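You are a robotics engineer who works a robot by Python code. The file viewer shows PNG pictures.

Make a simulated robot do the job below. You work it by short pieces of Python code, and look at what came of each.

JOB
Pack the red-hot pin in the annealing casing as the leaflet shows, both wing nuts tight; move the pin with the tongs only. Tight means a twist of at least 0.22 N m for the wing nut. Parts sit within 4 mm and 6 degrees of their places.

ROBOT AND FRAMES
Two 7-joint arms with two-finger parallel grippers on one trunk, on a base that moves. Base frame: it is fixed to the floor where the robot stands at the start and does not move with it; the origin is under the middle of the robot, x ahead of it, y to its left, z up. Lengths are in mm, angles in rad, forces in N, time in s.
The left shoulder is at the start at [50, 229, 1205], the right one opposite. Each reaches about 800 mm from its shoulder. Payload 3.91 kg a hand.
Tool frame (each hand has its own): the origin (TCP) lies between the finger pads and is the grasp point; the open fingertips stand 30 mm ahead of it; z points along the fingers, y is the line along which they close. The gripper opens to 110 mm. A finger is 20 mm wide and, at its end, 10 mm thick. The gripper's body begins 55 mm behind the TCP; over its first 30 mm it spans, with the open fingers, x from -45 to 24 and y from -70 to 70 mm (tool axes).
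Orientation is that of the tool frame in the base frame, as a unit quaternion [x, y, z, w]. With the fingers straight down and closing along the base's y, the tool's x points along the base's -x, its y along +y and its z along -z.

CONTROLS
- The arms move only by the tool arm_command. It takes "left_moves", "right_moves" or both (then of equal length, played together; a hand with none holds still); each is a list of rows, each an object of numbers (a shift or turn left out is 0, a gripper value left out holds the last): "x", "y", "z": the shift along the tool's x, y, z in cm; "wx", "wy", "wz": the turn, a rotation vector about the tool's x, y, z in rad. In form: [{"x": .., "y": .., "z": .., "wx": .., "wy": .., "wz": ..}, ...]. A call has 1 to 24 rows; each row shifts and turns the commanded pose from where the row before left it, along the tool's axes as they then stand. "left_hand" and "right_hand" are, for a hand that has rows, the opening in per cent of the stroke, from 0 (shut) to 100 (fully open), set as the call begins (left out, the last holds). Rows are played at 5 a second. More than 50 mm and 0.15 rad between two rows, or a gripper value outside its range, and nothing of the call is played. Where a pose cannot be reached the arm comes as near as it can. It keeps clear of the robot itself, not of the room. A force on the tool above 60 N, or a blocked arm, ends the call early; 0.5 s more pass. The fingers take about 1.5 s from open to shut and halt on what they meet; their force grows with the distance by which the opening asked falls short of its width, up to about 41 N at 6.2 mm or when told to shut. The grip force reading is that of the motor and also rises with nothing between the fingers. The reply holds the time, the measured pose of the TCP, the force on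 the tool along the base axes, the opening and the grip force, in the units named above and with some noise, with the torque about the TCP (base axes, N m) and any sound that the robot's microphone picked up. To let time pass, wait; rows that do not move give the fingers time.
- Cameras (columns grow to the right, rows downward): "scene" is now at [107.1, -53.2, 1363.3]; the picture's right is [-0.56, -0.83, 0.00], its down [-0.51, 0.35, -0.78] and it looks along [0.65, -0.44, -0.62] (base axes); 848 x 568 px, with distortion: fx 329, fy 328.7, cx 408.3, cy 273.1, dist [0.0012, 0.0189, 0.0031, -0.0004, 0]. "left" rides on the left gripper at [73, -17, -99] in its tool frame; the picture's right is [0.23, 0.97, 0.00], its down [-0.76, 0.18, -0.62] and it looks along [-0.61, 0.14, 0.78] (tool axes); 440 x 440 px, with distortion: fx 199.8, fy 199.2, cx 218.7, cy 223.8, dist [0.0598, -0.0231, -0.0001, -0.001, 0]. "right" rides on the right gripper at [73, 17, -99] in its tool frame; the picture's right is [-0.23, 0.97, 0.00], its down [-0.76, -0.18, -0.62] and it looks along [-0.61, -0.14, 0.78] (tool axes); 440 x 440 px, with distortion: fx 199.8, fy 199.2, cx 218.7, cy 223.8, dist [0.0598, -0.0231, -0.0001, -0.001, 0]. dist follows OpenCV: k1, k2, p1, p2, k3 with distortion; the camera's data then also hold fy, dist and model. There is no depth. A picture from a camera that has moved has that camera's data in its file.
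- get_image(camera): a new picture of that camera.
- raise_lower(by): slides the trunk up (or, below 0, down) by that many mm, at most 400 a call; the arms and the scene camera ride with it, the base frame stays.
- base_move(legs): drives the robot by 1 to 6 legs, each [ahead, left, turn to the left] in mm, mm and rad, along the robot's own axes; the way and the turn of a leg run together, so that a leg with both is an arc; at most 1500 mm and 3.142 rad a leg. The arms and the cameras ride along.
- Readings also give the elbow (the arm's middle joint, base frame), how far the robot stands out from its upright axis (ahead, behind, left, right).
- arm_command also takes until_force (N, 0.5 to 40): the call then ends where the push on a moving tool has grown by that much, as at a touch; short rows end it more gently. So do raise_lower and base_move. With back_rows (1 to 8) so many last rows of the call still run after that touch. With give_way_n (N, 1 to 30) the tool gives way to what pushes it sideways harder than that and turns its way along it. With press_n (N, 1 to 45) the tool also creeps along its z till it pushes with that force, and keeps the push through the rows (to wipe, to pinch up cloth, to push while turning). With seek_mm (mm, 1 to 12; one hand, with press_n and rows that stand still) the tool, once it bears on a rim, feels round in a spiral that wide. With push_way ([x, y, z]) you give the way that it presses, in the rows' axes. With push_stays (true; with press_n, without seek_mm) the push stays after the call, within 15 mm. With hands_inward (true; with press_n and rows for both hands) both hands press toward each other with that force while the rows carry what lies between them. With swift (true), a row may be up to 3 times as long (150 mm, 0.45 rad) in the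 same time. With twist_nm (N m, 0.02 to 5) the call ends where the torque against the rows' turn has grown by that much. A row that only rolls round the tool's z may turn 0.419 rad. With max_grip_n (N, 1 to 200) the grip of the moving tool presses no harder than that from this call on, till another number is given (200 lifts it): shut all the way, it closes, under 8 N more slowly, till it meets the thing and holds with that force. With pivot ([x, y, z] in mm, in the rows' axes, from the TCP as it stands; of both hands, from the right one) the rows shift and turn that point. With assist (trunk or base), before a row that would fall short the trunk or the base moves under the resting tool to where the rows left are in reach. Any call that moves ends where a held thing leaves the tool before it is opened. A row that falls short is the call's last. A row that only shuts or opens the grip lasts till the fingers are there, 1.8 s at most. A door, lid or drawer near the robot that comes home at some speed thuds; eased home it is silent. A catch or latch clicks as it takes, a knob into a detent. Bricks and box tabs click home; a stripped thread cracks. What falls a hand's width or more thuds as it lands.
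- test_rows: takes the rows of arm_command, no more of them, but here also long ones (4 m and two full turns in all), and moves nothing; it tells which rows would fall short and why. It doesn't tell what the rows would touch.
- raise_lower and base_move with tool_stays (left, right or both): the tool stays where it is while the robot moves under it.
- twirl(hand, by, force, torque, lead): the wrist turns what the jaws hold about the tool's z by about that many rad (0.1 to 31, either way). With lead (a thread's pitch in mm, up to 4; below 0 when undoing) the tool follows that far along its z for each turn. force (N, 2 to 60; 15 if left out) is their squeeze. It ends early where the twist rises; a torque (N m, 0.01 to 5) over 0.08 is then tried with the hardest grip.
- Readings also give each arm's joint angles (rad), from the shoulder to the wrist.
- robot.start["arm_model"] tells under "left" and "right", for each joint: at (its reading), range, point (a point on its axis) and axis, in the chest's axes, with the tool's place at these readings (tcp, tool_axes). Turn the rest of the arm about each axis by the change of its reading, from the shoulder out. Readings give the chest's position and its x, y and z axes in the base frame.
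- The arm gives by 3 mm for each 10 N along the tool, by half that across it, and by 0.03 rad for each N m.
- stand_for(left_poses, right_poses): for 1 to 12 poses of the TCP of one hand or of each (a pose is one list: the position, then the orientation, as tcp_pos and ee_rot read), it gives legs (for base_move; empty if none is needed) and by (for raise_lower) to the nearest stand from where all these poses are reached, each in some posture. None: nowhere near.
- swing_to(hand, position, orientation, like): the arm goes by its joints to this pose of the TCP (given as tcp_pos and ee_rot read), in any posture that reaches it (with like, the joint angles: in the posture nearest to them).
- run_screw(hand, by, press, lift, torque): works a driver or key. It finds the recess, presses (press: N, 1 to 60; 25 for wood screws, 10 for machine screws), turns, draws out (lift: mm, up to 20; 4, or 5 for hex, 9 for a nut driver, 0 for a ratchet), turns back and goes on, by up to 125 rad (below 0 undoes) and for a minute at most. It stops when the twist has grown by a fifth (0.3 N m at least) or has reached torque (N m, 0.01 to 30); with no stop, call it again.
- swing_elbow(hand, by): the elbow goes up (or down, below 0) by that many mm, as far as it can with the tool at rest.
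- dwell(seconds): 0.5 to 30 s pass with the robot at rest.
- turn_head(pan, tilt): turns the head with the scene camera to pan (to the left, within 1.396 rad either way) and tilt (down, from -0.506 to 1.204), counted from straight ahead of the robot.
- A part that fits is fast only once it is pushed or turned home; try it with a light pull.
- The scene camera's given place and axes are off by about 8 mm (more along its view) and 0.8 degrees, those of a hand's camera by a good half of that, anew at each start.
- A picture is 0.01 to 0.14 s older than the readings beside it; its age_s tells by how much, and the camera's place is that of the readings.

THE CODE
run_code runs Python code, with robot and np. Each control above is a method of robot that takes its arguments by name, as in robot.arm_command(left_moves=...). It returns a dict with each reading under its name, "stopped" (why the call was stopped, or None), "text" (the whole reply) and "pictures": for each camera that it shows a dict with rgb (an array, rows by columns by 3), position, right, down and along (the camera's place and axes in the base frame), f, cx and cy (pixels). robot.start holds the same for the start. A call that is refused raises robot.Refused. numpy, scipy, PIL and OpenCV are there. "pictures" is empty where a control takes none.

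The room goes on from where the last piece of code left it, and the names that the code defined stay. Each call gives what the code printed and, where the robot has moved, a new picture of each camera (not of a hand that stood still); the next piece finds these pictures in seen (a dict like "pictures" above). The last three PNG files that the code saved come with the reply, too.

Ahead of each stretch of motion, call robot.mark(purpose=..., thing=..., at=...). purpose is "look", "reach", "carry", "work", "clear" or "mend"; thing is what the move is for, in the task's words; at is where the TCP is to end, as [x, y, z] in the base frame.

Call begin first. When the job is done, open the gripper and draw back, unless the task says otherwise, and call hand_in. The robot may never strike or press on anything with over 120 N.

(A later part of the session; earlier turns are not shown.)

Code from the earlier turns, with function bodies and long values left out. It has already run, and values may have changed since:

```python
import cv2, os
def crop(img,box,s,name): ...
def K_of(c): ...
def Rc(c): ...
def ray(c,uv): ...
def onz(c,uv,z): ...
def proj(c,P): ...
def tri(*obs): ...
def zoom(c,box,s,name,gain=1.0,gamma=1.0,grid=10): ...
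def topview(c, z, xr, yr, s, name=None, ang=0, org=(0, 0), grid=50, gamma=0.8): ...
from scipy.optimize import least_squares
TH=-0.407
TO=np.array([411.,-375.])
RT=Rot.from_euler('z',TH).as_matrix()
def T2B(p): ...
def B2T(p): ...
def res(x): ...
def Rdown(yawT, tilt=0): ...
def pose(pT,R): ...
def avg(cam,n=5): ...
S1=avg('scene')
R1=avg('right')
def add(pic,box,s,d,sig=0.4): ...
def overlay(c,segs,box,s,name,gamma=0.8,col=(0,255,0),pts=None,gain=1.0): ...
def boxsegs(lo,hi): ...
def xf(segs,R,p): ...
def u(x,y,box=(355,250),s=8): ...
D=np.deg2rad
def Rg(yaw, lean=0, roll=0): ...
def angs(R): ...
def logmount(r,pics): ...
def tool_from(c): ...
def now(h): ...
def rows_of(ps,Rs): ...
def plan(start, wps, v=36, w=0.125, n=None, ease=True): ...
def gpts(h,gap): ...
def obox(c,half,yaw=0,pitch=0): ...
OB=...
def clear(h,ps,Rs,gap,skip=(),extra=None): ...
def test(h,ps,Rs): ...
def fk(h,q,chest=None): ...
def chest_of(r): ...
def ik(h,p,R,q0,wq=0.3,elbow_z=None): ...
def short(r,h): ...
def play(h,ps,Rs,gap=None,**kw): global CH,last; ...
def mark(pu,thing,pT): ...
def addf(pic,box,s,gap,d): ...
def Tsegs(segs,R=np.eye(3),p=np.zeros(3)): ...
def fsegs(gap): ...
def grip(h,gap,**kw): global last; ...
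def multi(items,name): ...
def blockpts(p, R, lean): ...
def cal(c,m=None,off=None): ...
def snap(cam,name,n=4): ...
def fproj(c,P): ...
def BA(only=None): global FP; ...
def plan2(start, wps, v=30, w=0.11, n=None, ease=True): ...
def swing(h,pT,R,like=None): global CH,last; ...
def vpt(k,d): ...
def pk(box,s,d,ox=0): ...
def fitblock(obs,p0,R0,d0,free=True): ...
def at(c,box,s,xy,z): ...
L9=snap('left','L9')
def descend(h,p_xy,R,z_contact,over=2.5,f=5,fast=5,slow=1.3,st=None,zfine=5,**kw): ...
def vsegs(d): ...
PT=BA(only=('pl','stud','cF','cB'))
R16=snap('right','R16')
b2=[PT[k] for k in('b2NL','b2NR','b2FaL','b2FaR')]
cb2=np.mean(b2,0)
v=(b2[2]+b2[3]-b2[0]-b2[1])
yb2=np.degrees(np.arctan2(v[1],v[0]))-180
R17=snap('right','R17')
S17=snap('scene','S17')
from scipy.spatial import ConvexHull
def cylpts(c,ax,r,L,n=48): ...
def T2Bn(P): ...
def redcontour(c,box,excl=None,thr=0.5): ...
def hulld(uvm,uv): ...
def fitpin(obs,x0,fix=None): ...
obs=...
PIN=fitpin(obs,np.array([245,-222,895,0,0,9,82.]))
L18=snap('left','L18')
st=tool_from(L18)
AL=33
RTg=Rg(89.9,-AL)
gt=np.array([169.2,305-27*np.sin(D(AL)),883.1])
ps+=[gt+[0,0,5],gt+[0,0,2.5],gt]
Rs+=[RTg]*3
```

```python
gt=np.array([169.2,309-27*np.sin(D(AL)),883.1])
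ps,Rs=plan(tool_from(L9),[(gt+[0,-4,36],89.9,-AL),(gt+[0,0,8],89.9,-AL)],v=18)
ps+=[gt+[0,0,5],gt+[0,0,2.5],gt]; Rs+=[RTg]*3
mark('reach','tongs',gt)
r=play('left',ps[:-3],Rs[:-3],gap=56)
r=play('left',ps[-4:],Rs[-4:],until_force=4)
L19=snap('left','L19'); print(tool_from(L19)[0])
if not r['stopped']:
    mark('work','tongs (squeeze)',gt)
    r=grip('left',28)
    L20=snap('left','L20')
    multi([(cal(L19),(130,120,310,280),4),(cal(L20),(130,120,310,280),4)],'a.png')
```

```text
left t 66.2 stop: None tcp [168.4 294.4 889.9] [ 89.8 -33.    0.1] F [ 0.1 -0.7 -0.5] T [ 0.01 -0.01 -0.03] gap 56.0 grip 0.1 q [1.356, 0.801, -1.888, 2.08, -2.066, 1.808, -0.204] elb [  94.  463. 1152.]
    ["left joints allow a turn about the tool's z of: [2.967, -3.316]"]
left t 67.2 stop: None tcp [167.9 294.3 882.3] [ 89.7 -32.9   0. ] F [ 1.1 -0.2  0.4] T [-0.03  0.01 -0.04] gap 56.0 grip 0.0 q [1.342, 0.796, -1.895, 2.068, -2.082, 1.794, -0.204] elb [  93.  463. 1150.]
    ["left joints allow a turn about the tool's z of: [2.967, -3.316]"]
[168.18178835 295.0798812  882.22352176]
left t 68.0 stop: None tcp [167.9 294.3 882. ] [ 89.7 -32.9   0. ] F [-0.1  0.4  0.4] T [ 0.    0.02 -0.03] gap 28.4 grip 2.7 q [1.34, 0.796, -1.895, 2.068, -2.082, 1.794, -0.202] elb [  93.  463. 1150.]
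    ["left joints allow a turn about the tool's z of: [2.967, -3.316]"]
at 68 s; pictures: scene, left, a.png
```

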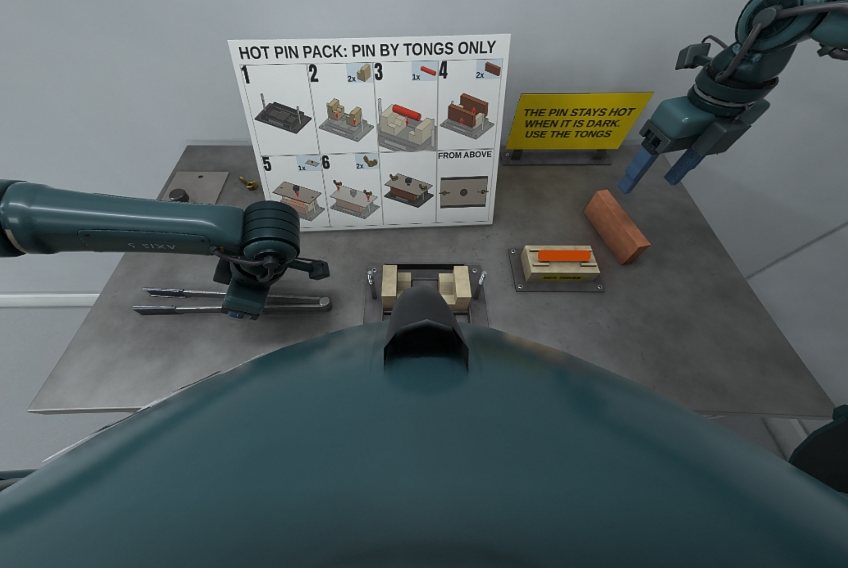

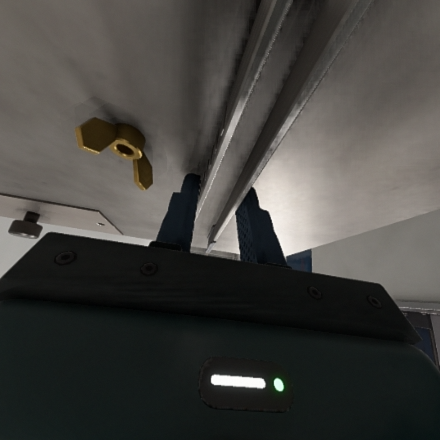

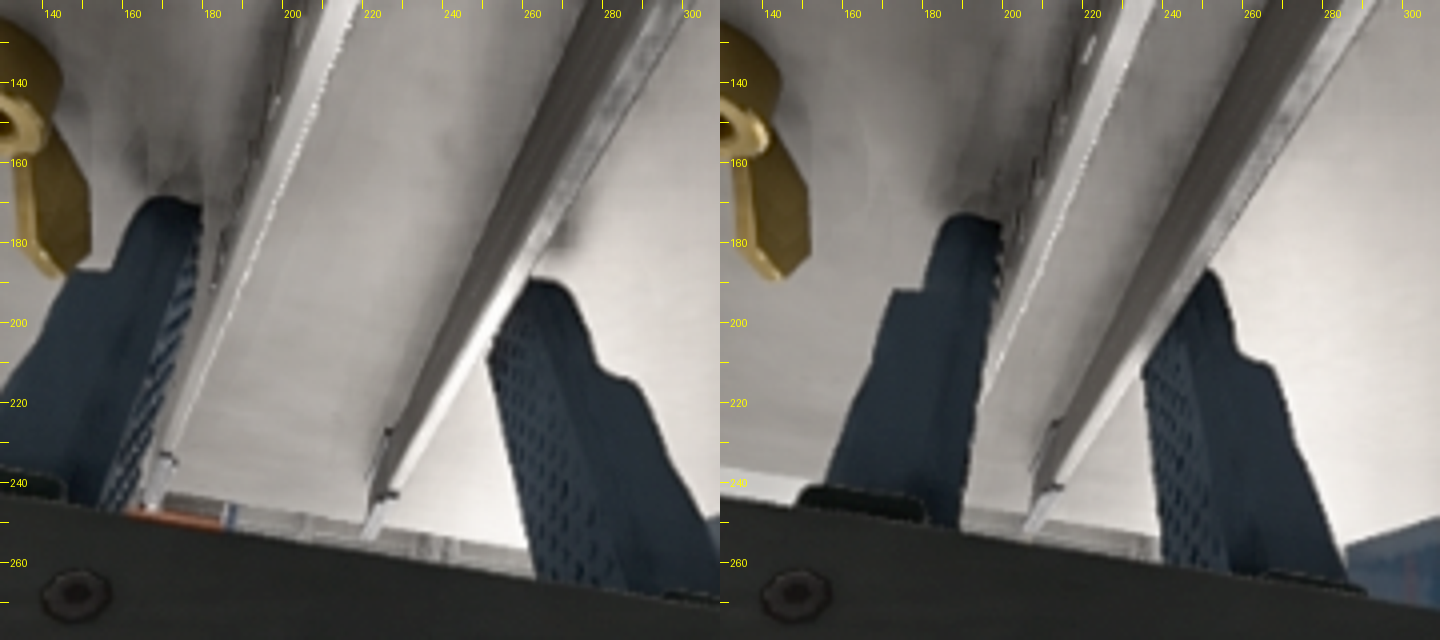

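```python
r=grip('left',0)
S21=snap('scene','S21'); L21=snap('left','L21'); st=tool_from(L21); print(st[0],angs(st[1]))
av=np.array([-np.cos(D(AL)),0,np.sin(D(AL))]); dv=np.array([np.sin(D(AL)),0,np.cos(D(AL))])
tong=np.array([av*s+dv*t+[0,y,0] for s in np.linspace(-134,173,16) for t in(10,32) for y in(-9,9)])
hov=np.array([244.5,-202.9,1058.7+38])
ps,Rs=plan(st,[(st[0]+[0,0,40],89.9,-31),((195,235,1035),90,-5),((240,60,1135),90,42),((244.5,-150,1135),90.4,57),(hov+[0,0,12],90.4,57),(hov,90.4,57)],v=36,w=0.11)
print(len(ps),clear('left',ps[2:],Rs[2:],15,extra=tong),test('left',ps,Rs))
zoom(S21,(115,260,345,335),6,'a.png')
```

```text
left t 69.2 stop: None tcp [167.7 294.2 882. ] [ 89.8 -33.   -0.1] F [ 0.5  0.3 -0.7] T [-0.05  0.01 -0.01] gap 12.8 grip 37.0 q [1.34, 0.796, -1.895, 2.068, -2.082, 1.794, -0.204] elb [  93.  463. 1150.]
    ["left joints allow a turn about the tool's z of: [2.967, -3.316]"]
[168.08132505 295.00280223 882.02748385] [ 89.8401931  -32.87076743  -0.01763703]
24 {'cradle': 35.7, 'pin': 17.7} every row is in reach
at 69 s; pictures: scene, left, a.png
```

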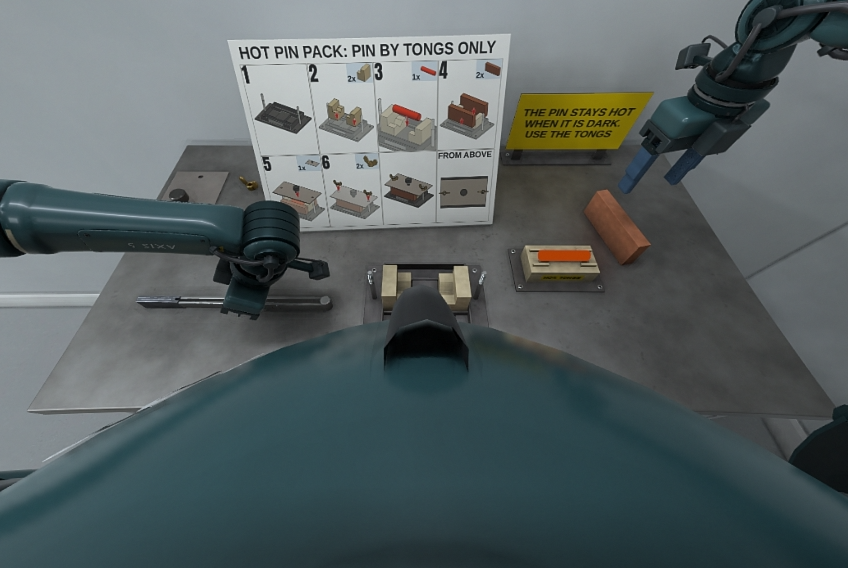

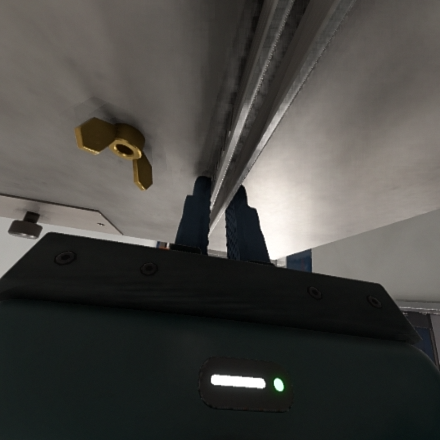

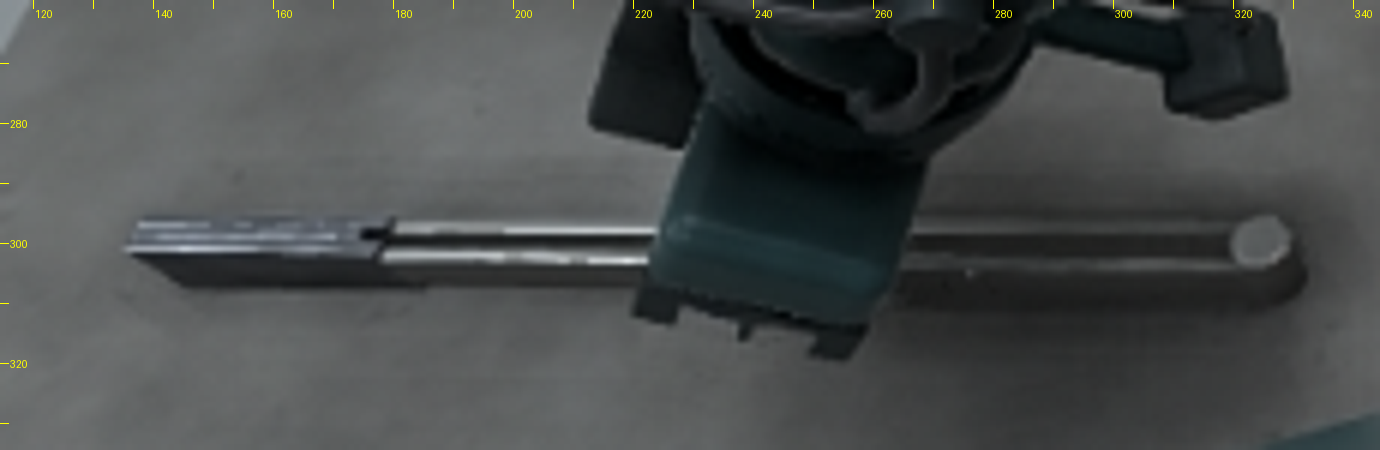

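```python
print('tip/hinge on table',at(S21,(115,260),6,(128,235),872),at(S21,(115,260),6,(1259,241),872))
mark('reach','red-hot pin, with the tongs',hov-[0,0,38])
r=play('left',ps,Rs)
S22=snap('scene','S22'); L22=snap('left','L22'); R22=snap('right','R22'); p,R=tool_from(L22); print(p,angs(R))
def tsegs(p,R,w=6): 
    M=np.c_[av,[0,1,0],dv]; return Tsegs(boxsegs((-130,-w,10),(173,w,32)),R@M,p)
multi([(cal(S22),(500,40,680,290),4,tsegs(p,R)),(cal(R22),(0,130,190,330),4,tsegs(p,R))],'a.png')
zoom(L22,(150,170,290,280),8,'b.png',gamma=0.7)
```

```text
tip/hinge on table [168.2 468.6 872. ] [167.7 167.2 872. ]
left t 74.2 stop: None tcp [ 246.7 -202.6 1095.2] [90.1 57.1 -0.3] F [-0.8  0.2 -1.9] T [ 0.04 -0.01  0.01] gap 12.8 grip 36.5 q [1.408, 0.038, -1.407, 1.466, -1.538, 0.731, -0.25] elb [ 179.  246. 1159.]
    ["left joints allow a turn about the tool's z of: [2.618, -5.061]"]
[ 245.75676963 -203.68331968 1096.81470515] [90.2191352  57.13188431 -0.30217801]
at 74 s; pictures: scene, left, a.png, b.png
```

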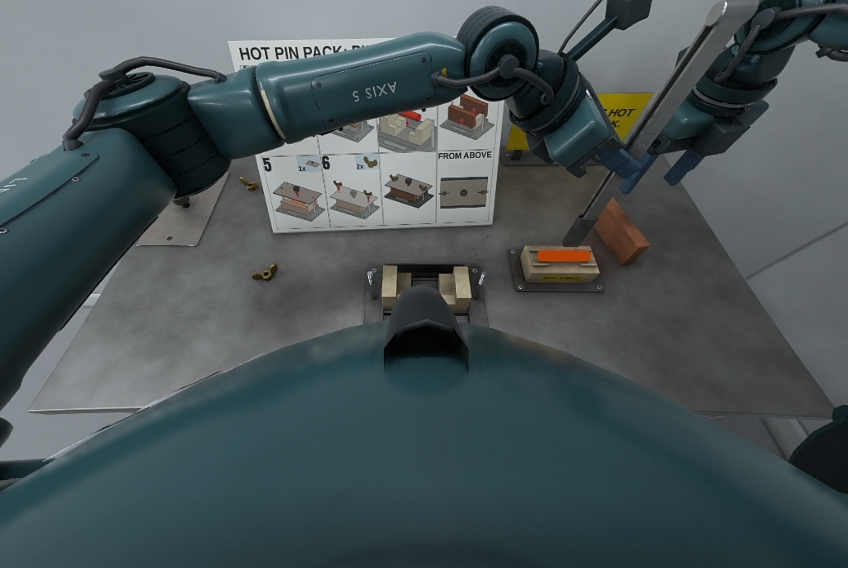

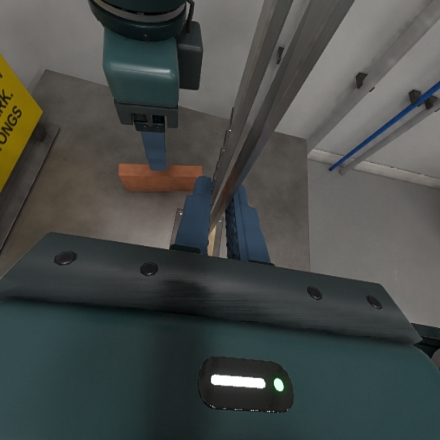

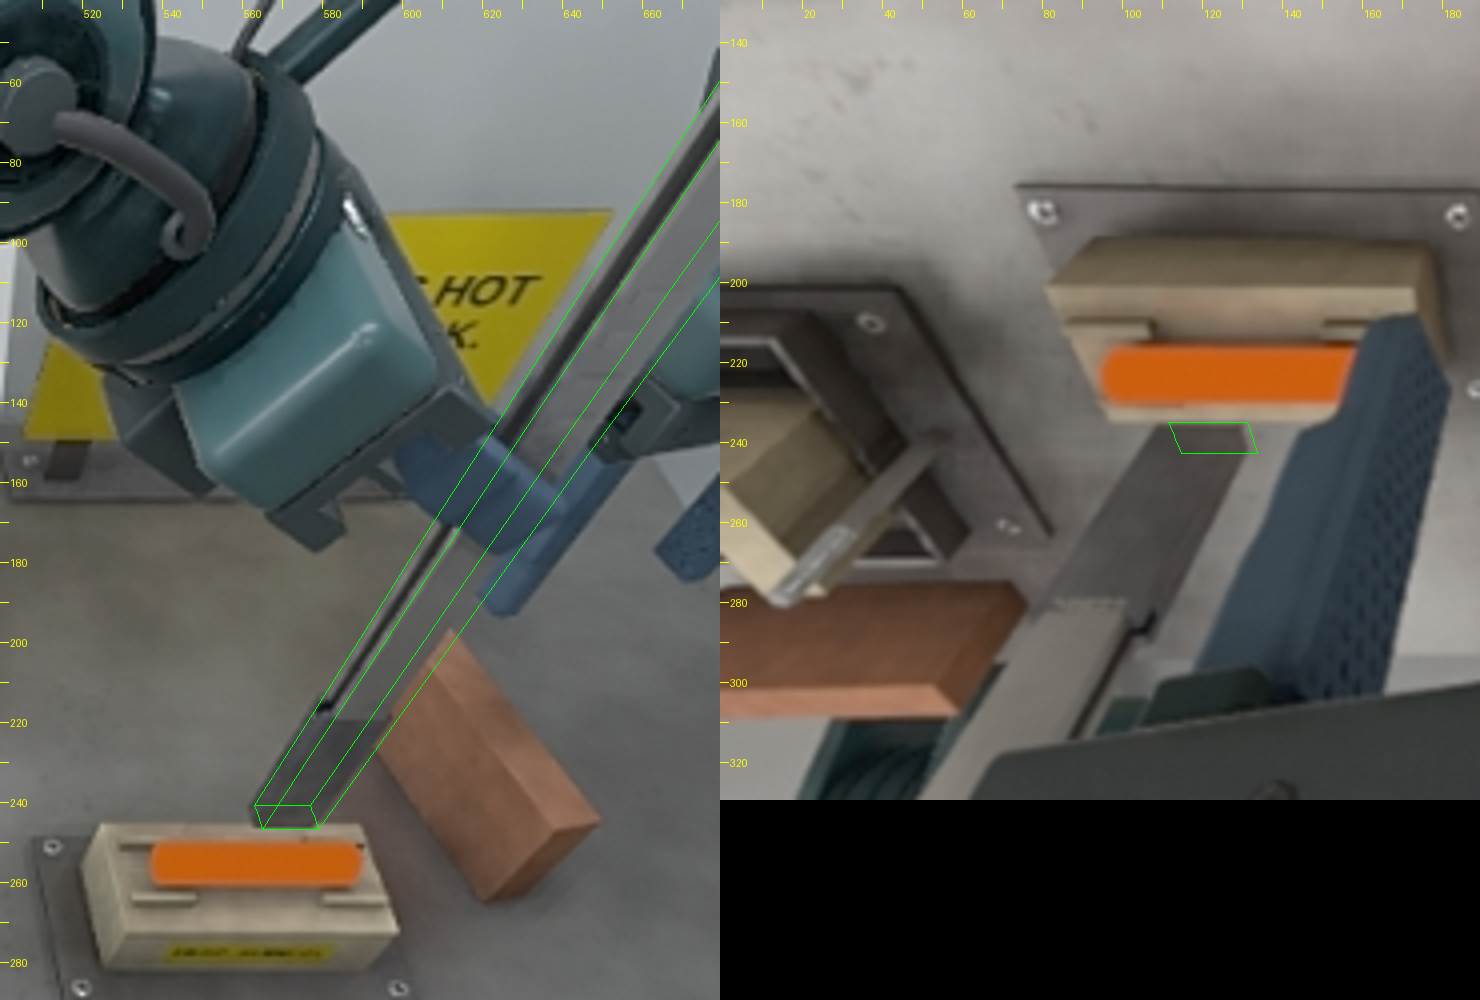

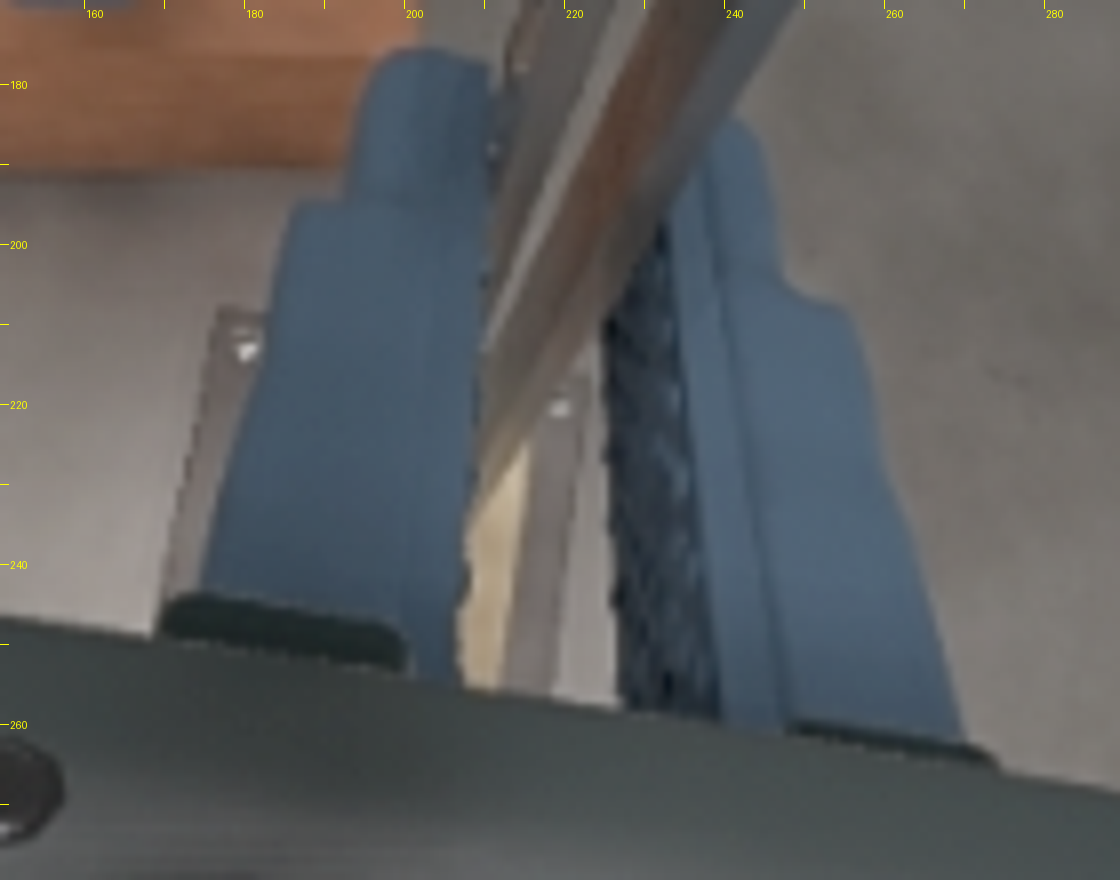

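```python
mark('work','tongs (let the jaws open over the pin)',hov)
r=grip('left',27.5)
S23=snap('scene','S23'); L23=snap('left','L23'); R23=snap('right','R23'); p,R=tool_from(L23); print(p,angs(R),p+R@(173*av+21*dv))
multi([(cal(S23),(530,195,610,275),9,tsegs(p,R,21)),(cal(R23),(75,205,155,290),9,tsegs(p,R,21))],'a.png')
multi([(cal(L22),(170,20,330,270),4),(cal(L23),(170,20,330,270),4)],'b.png')
```

```text
left t 75.2 stop: None tcp [ 247.  -203.2 1096.3] [90.2 56.9 -0.3] F [ 0.1  0.4 -1.3] T [ 0.04 -0.   -0.01] gap 26.1 grip 2.1 q [1.41, 0.037, -1.407, 1.464, -1.536, 0.735, -0.248] elb [ 176.  246. 1163.]
    ["left joints allow a turn about the tool's z of: [2.618, -5.061]"]
[ 245.78739208 -202.06459406 1096.83021816] [90.24860587 56.8775801  -0.32797373] [ 244.88638291 -222.7003105   923.78873357]
at 75 s; pictures: scene, left, a.png, b.png
```

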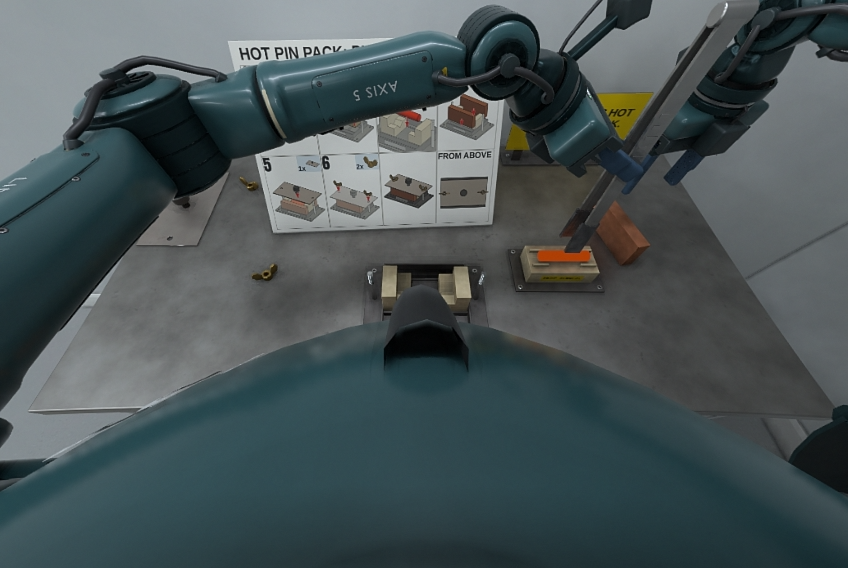

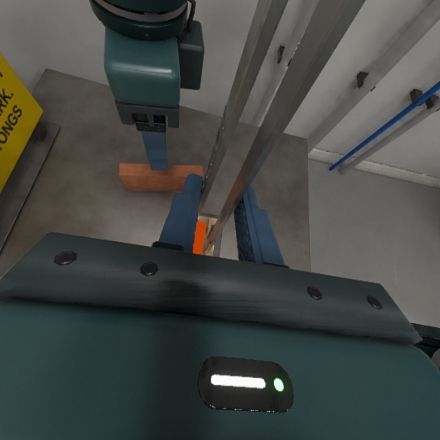

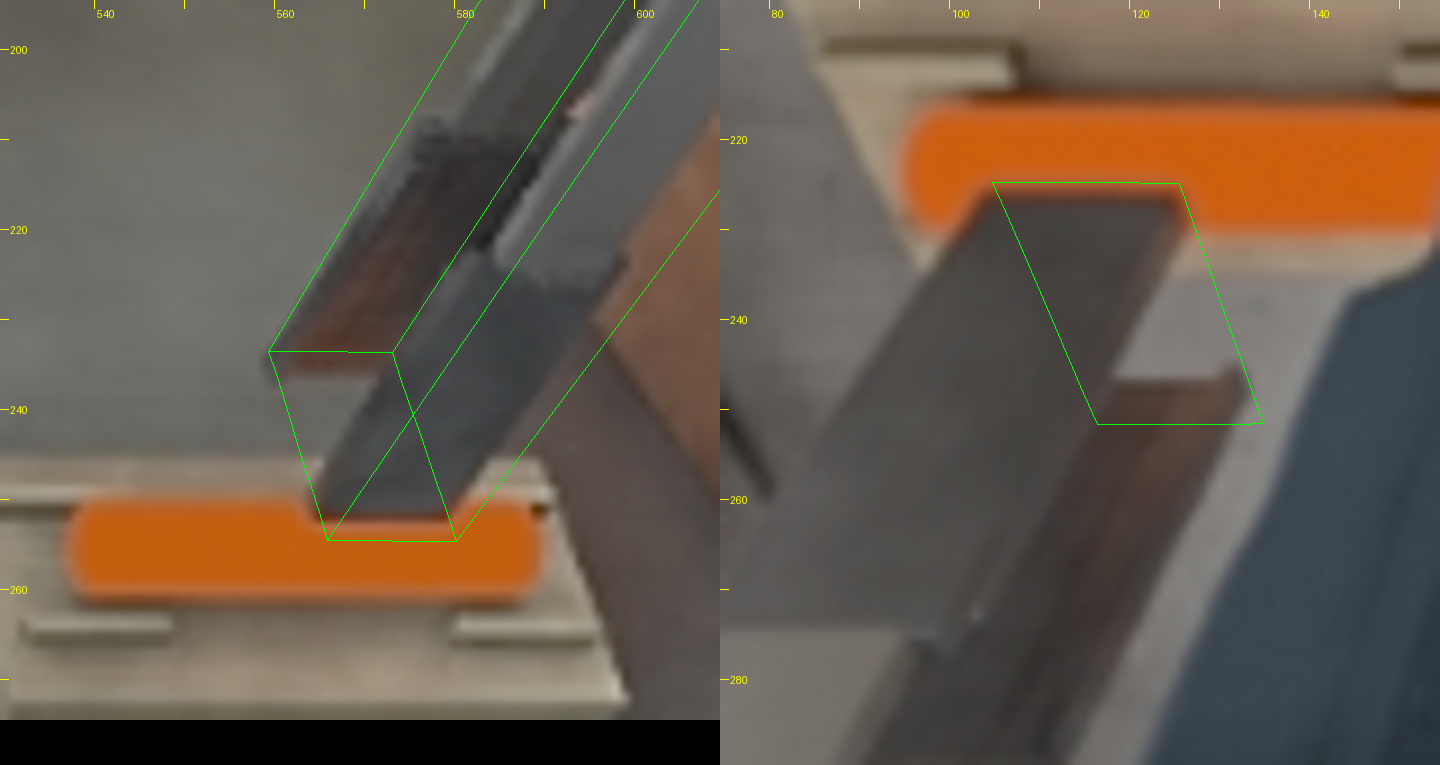

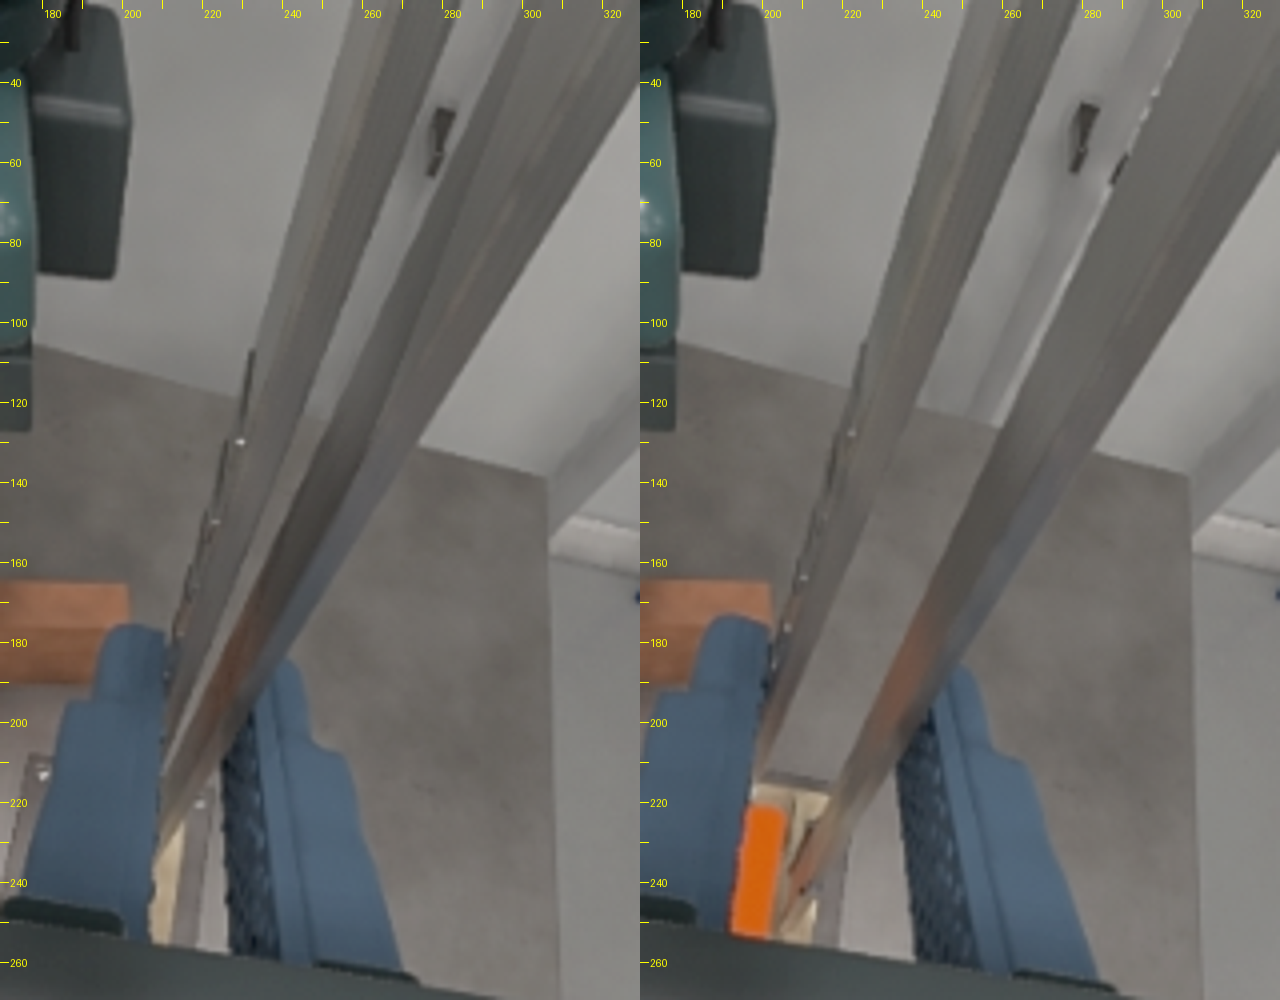

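```python
st=tool_from(L23); tg=st[0]+[-1.7,-1.3,-37.0]
ps=[st[0]]+[np.r_[tg[:2],st[0][2]-d] for d in(3,8,13,18,23,27,31,33.5,35.5,37)]; Rs=[st[1]]*len(ps)
mark('reach','red-hot pin, with the tongs',tg)
r=play('left',ps,Rs,until_force=3)
S24=snap('scene','S24'); L24=snap('left','L24'); R24=snap('right','R24'); p,R=tool_from(L24); print(p,angs(R),p+R@(173*av+21*dv))
multi([(cal(S24),(530,205,610,285),9,tsegs(p,R,20)),(cal(R24),(85,185,165,270),9,tsegs(p,R,20))],'a.png')
```

```text
left t 77.8 stop: None tcp [ 242.5 -204.3 1059.8] [90.4 56.9 -0.3] F [ 0.5 -0.9 -2.8] T [ 0.04  0.01 -0.04] gap 25.9 grip 3.2 q [1.346, 0.038, -1.45, 1.461, -1.578, 0.682, -0.269] elb [ 172.  244. 1140.]
    ["left joints allow a turn about the tool's z of: [2.618, -3.142]"]
[ 243.24973816 -204.70510574 1059.41466653] [90.34127285 56.95245537 -0.41983688] [ 242.10622275 -225.57084583  886.4022009 ]
at 78 s; pictures: scene, left, a.png
```

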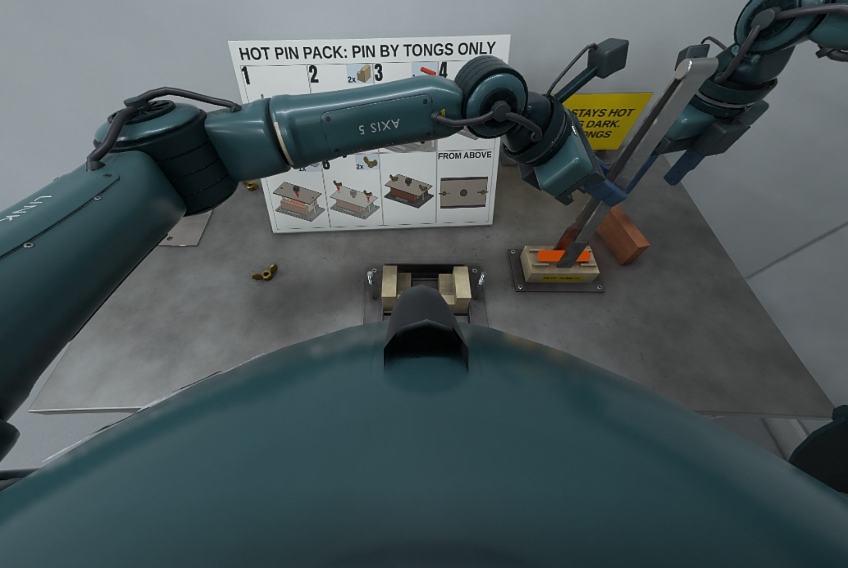

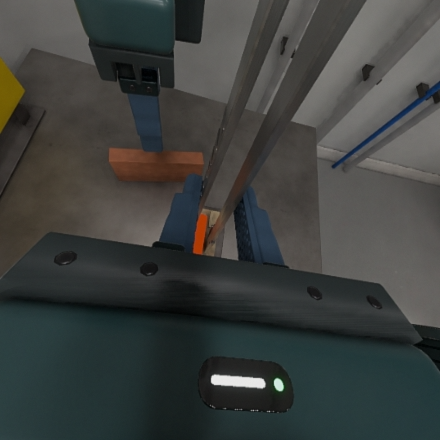

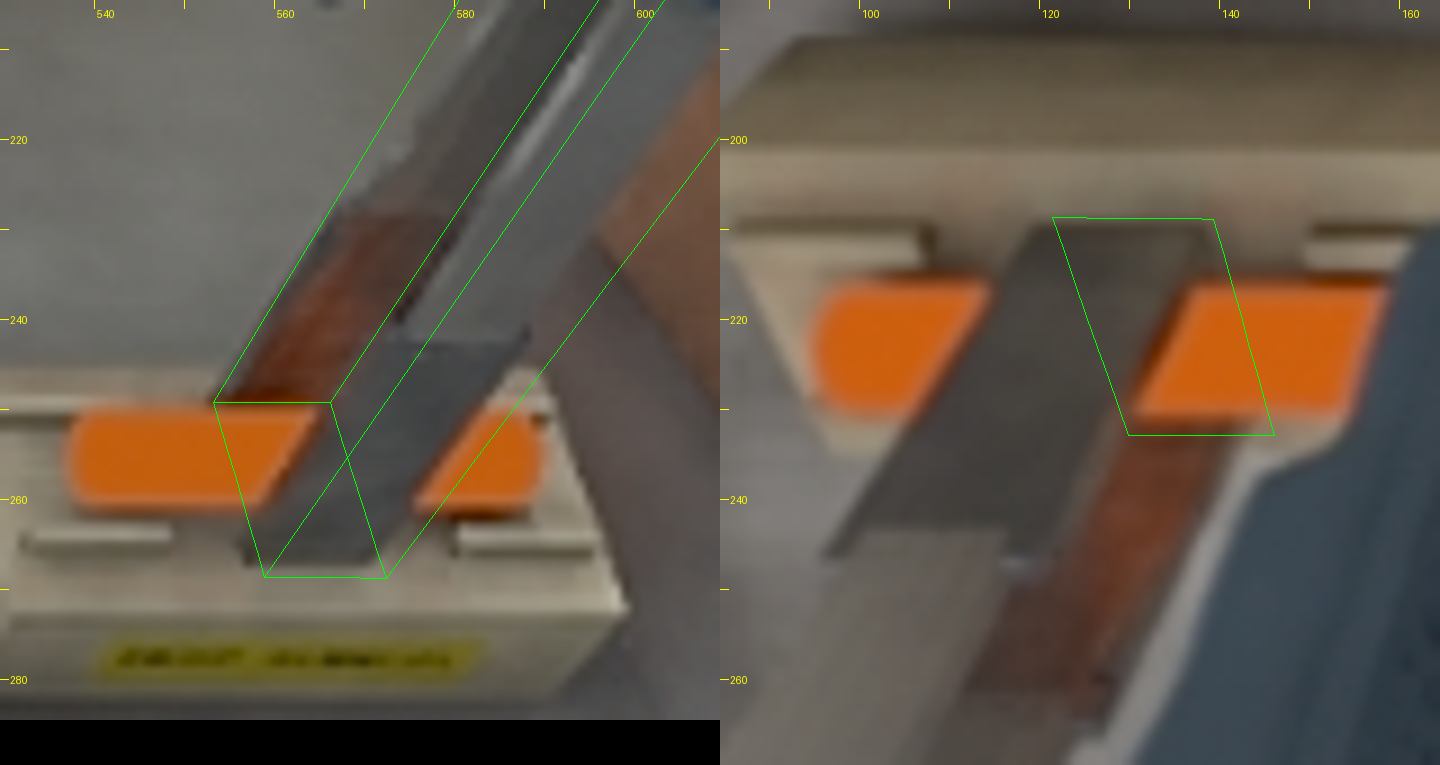

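```python
st=tool_from(L24)
mark('work','tongs (grip the pin)',st[0])
r=play('left',[st[0]]+[st[0]+[1.5,0,0]]*5,[st[1]]*6,gap=0)
S25=snap('scene','S25'); R25=snap('right','R25'); L25=snap('left','L25'); p,R=tool_from(L25); print(p,angs(R))
multi([(cal(S25),(530,205,610,285),9),(cal(R25),(85,185,165,270),9)],'a.png')
```

```text
left t 79.3 stop: None tcp [ 245.  -205.2 1059.5] [90.1 56.6 -0. ] F [ 0.1  0.3 -0.2] T [ 0.07 -0.04  0.  ] gap 22.0 grip 39.7 q [1.349, 0.035, -1.45, 1.456, -1.578, 0.686, -0.271] elb [ 175.  242. 1142.]
    ["left joints allow a turn about the tool's z of: [2.618, -5.061]"]
[ 245.23165647 -205.87812213 1059.70502592] [90.24830237 56.66566828 -0.1049795 ]
at 79 s; pictures: scene, left, a.png
```

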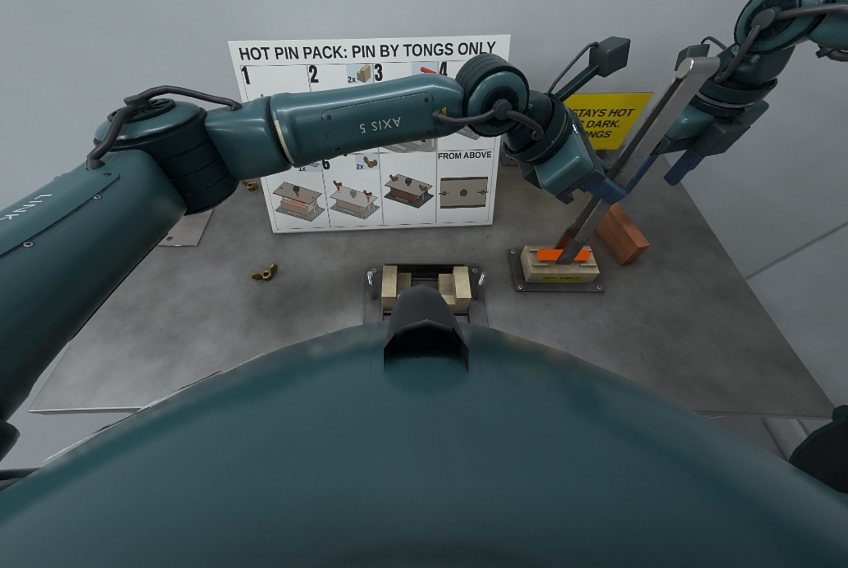

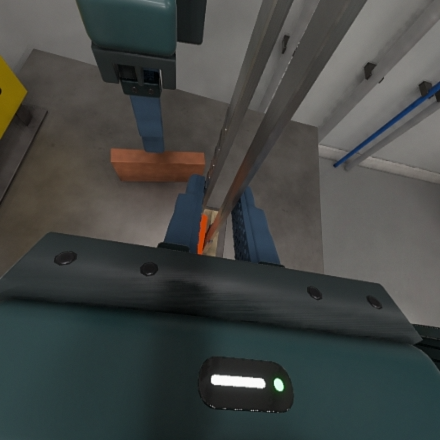

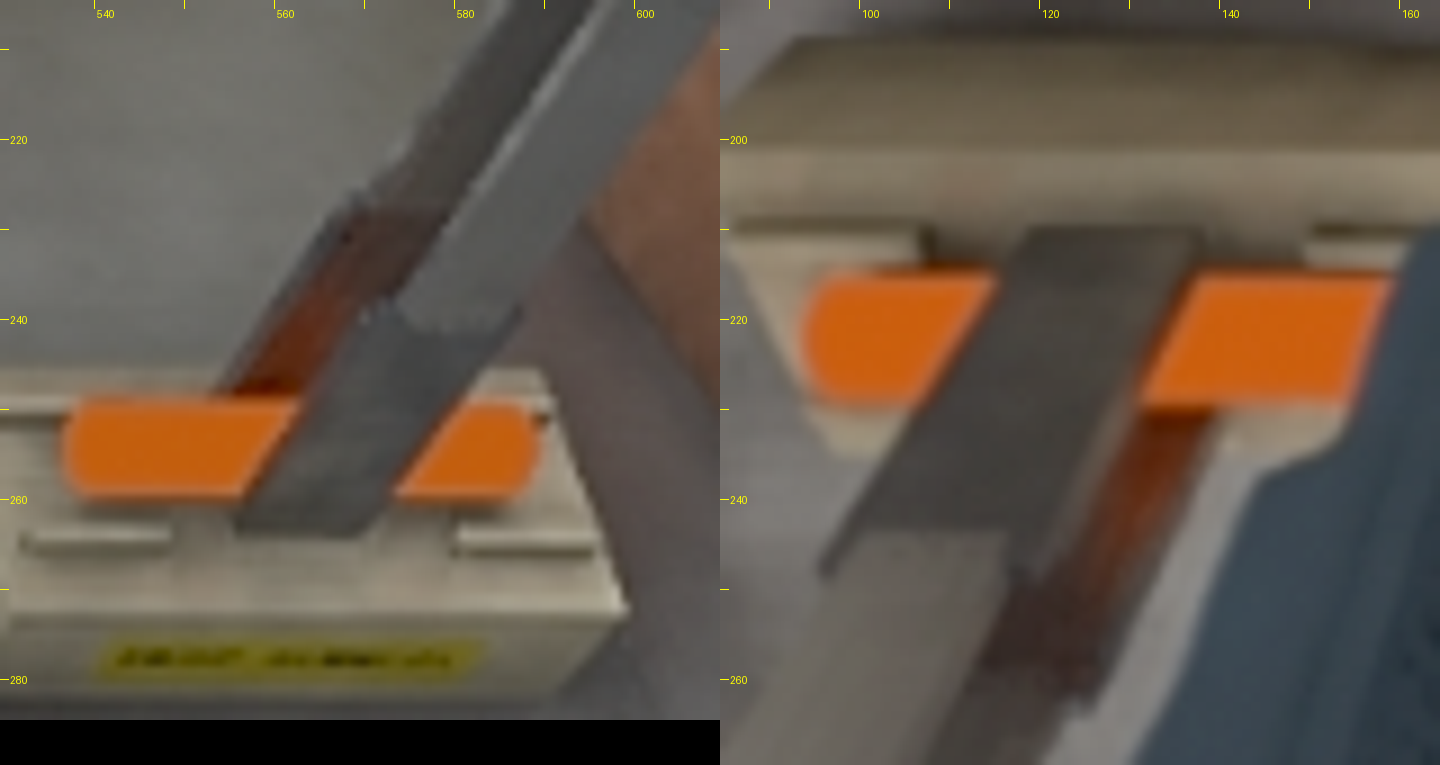

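```python
st=tool_from(L25); off=st[0]-np.array([246.3,-223.9,893.7]); a=angs(st[1]); print(off,a)
W=[(246.3,-223.9,925),(249,-170,938),(245,-50,938),(222,2,937),(182.5,5.8,932)]
ps,Rs=plan(st,[(np.array(w)+off,90.4,a[1],a[2]) for w in W],v=18)
tp_=np.r_[tong,[st[1].T@(np.array([dx,dy,dz])-off) for dx in(-9,9) for dy in(-40,0,40) for dz in(-9,9)]]
print(len(ps),clear('left',ps[3:],Rs[3:],22,extra=tp_,skip=('pin',)),test('left',ps,Rs))
mark('carry','red-hot pin to the V-blocks, in the tongs',np.array([182.5,5.8,889])+off)
r=play('left',ps,Rs)
S26=snap('scene','S26'); R26=snap('right','R26'); L26=snap('left','L26'); p,R=tool_from(L26); print(p,angs(R))
multi([(cal(S26),(360,230,490,320),7),(cal(L26),(170,190,240,270),7)],'a.png')
zoom(R26,(0,190,100,320),8,'b.png',gamma=0.7)
```

```text
[ -1.06834353  18.02187787 166.00502592] [90.24830237 56.66566828 -0.1049795 ]
20 {'studR': 38.1, 'cradle': 36.8, 'V1': 11.0, 'V2': 11.0} every row is in reach
left t 83.5 stop: None tcp [ 178.5   27.3 1096.6] [90.4 56.8 -0.1] F [-0.1 -0.  -3.7] T [ 0.07 -0.01  0.02] gap 22.1 grip 39.8 q [1.309, 0.824, -1.299, 2.182, -1.381, 0.777, -0.344] elb [  89.  469. 1158.]
    ["left joints allow a turn about the tool's z of: [2.618, -5.236]"]
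[ 179.80885905   26.20469054 1097.52718096] [90.36356993 56.9263876  -0.19580028]
at 84 s; pictures: scene, left, a.png, b.png
```

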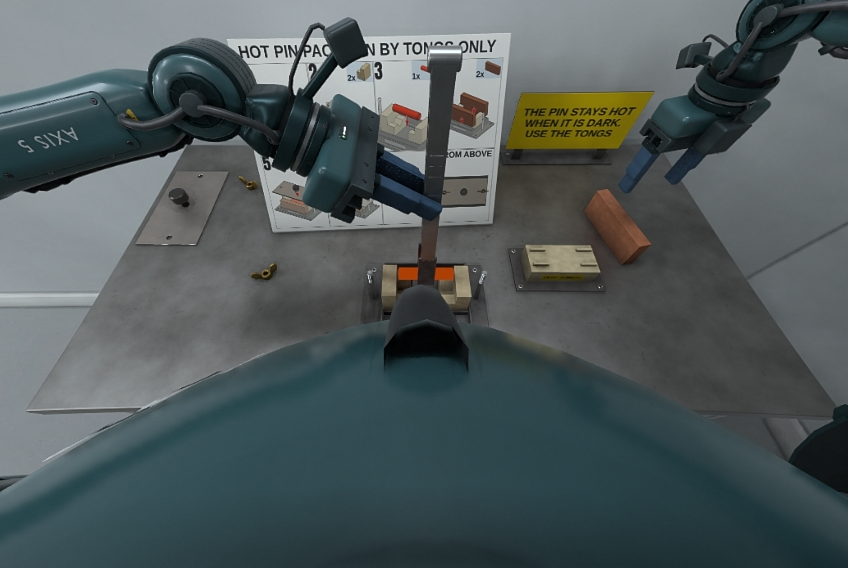

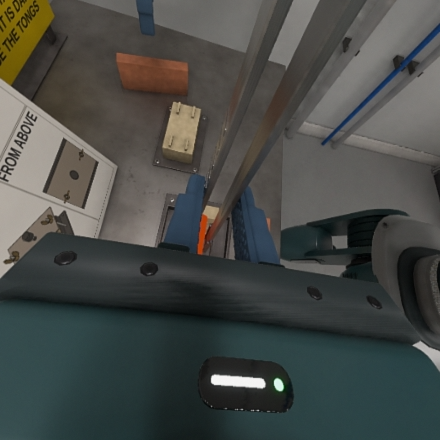

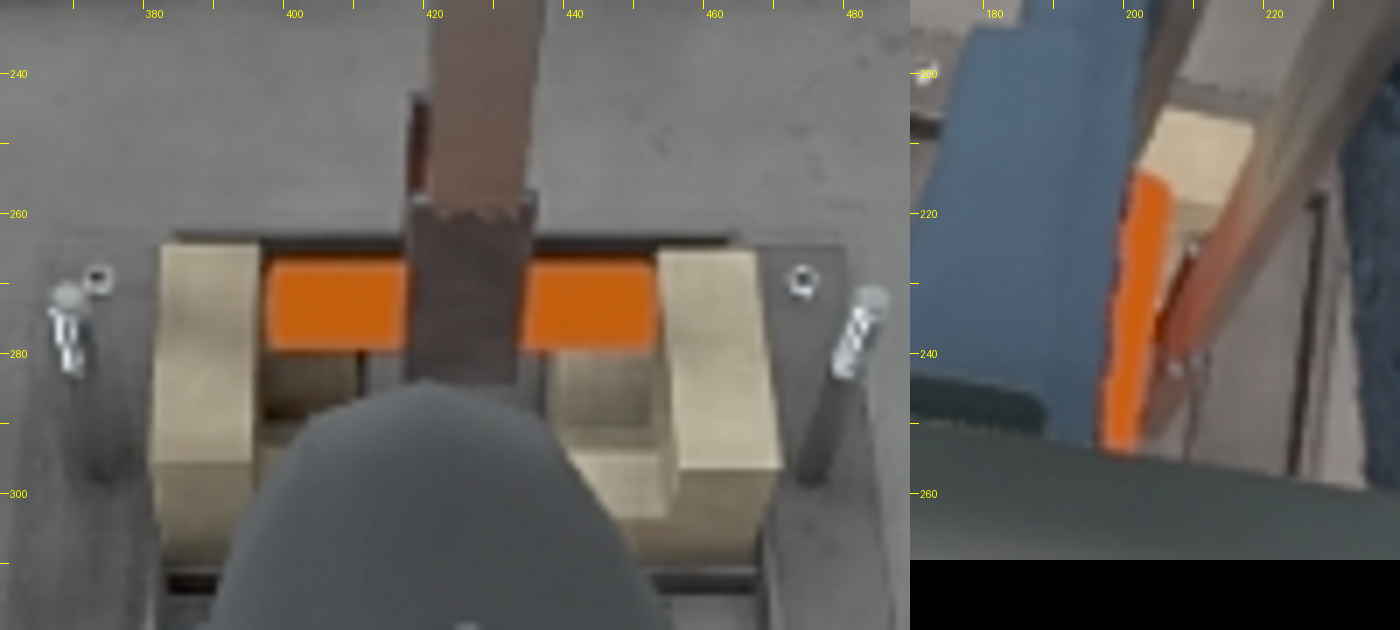

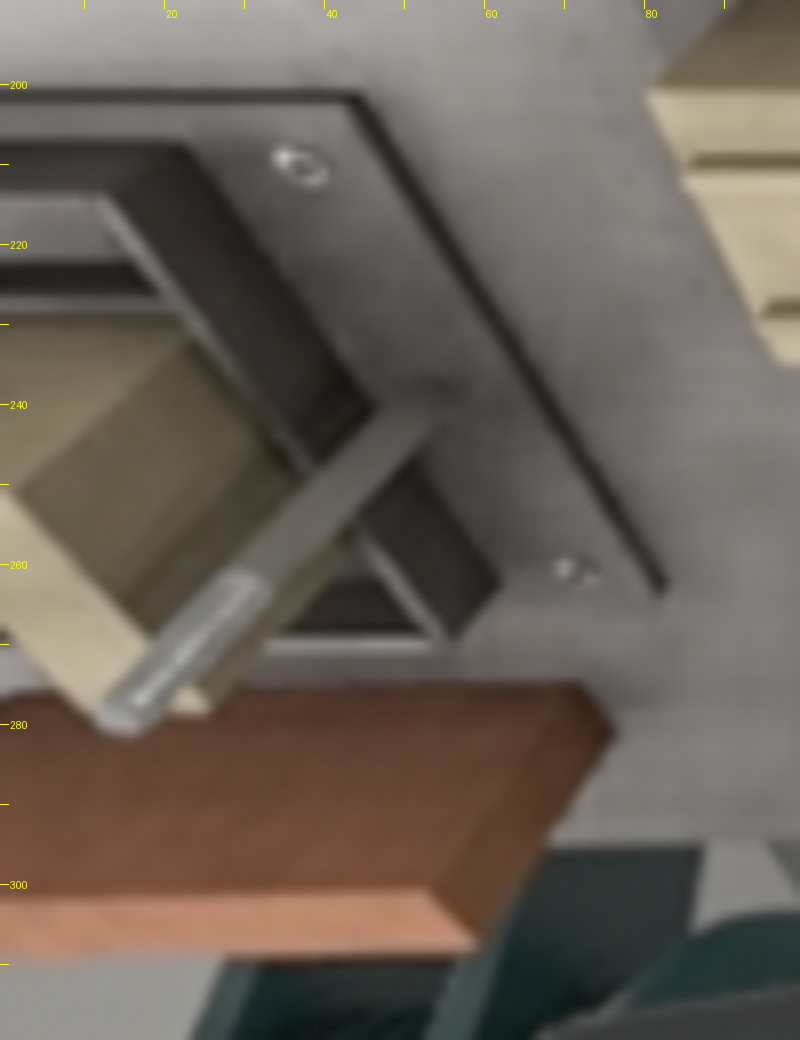

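```python
im=S26['rgb'].astype(np.float32); red=im[...,0]-im[...,2]
def cross(prof,t,lvl): 
    i=np.where((prof[:-1]-lvl)*(prof[1:]-lvl)<=0)[0]; return [t[k]+(lvl-prof[k])/(prof[k+1]-prof[k])*(t[1]-t[0]) for k in i]
uv=[]
for u_ in list(range(399,414,2))+list(range(437,450,2)):
    t=np.arange(260,286); pr=red[260:286,u_]; c_=cross(pr,t,(pr.max()+20)/2); uv+=[(u_,c_[0]),(u_,c_[-1])]
for v_ in range(269,278):
    t=np.arange(390,458); pr=red[v_,390:458]; c_=cross(pr,t,(pr.max()+25)/2); uv+=[(c_[0],v_),(c_[-1],v_)]*2
zc=p[2]-off[2]-0.3
x=fitpin([(S26,np.array(uv))],np.array([181,7,zc,0.007,0,PIN[5],PIN[6]]),fix=np.array([0,0,3,0,50,1,.3])); print(x.round(3))
for n,xy in dict(LinFar=(260,243),LinNear=(253,461),RinFar=(657,250),RinNear=(679,467),Lout=(150,461),Rout=(783,467)).items(): print(n,at(S26,(360,230),7,xy,911.8))
print(fproj(cal(L26),T2Bn(cylpts(x[:3],np.array([0,1,0.]),8.8,78))).max(0))
overlay(cal(L26),[],(170,190,240,270),10,'a.png',pts=T2Bn(cylpts(x[:3],np.array([0,1,0.]),8.8,78,16)))
```

```text
rms 0.07
[181.179   7.259 931.224   0.004  -0.      8.94   79.53 ]
LinFar [209.8  51.  911.8]
LinNear [154.5  50.7 911.8]
RinFar [208.7 -37.6 911.8]
RinNear [153.9 -38.8 911.8]
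Lout [154.3  72.4 911.8]
Rout [154.1 -60.7 911.8]
[206.69421694 270.39413877]
at 84 s; pictures: a.png
```

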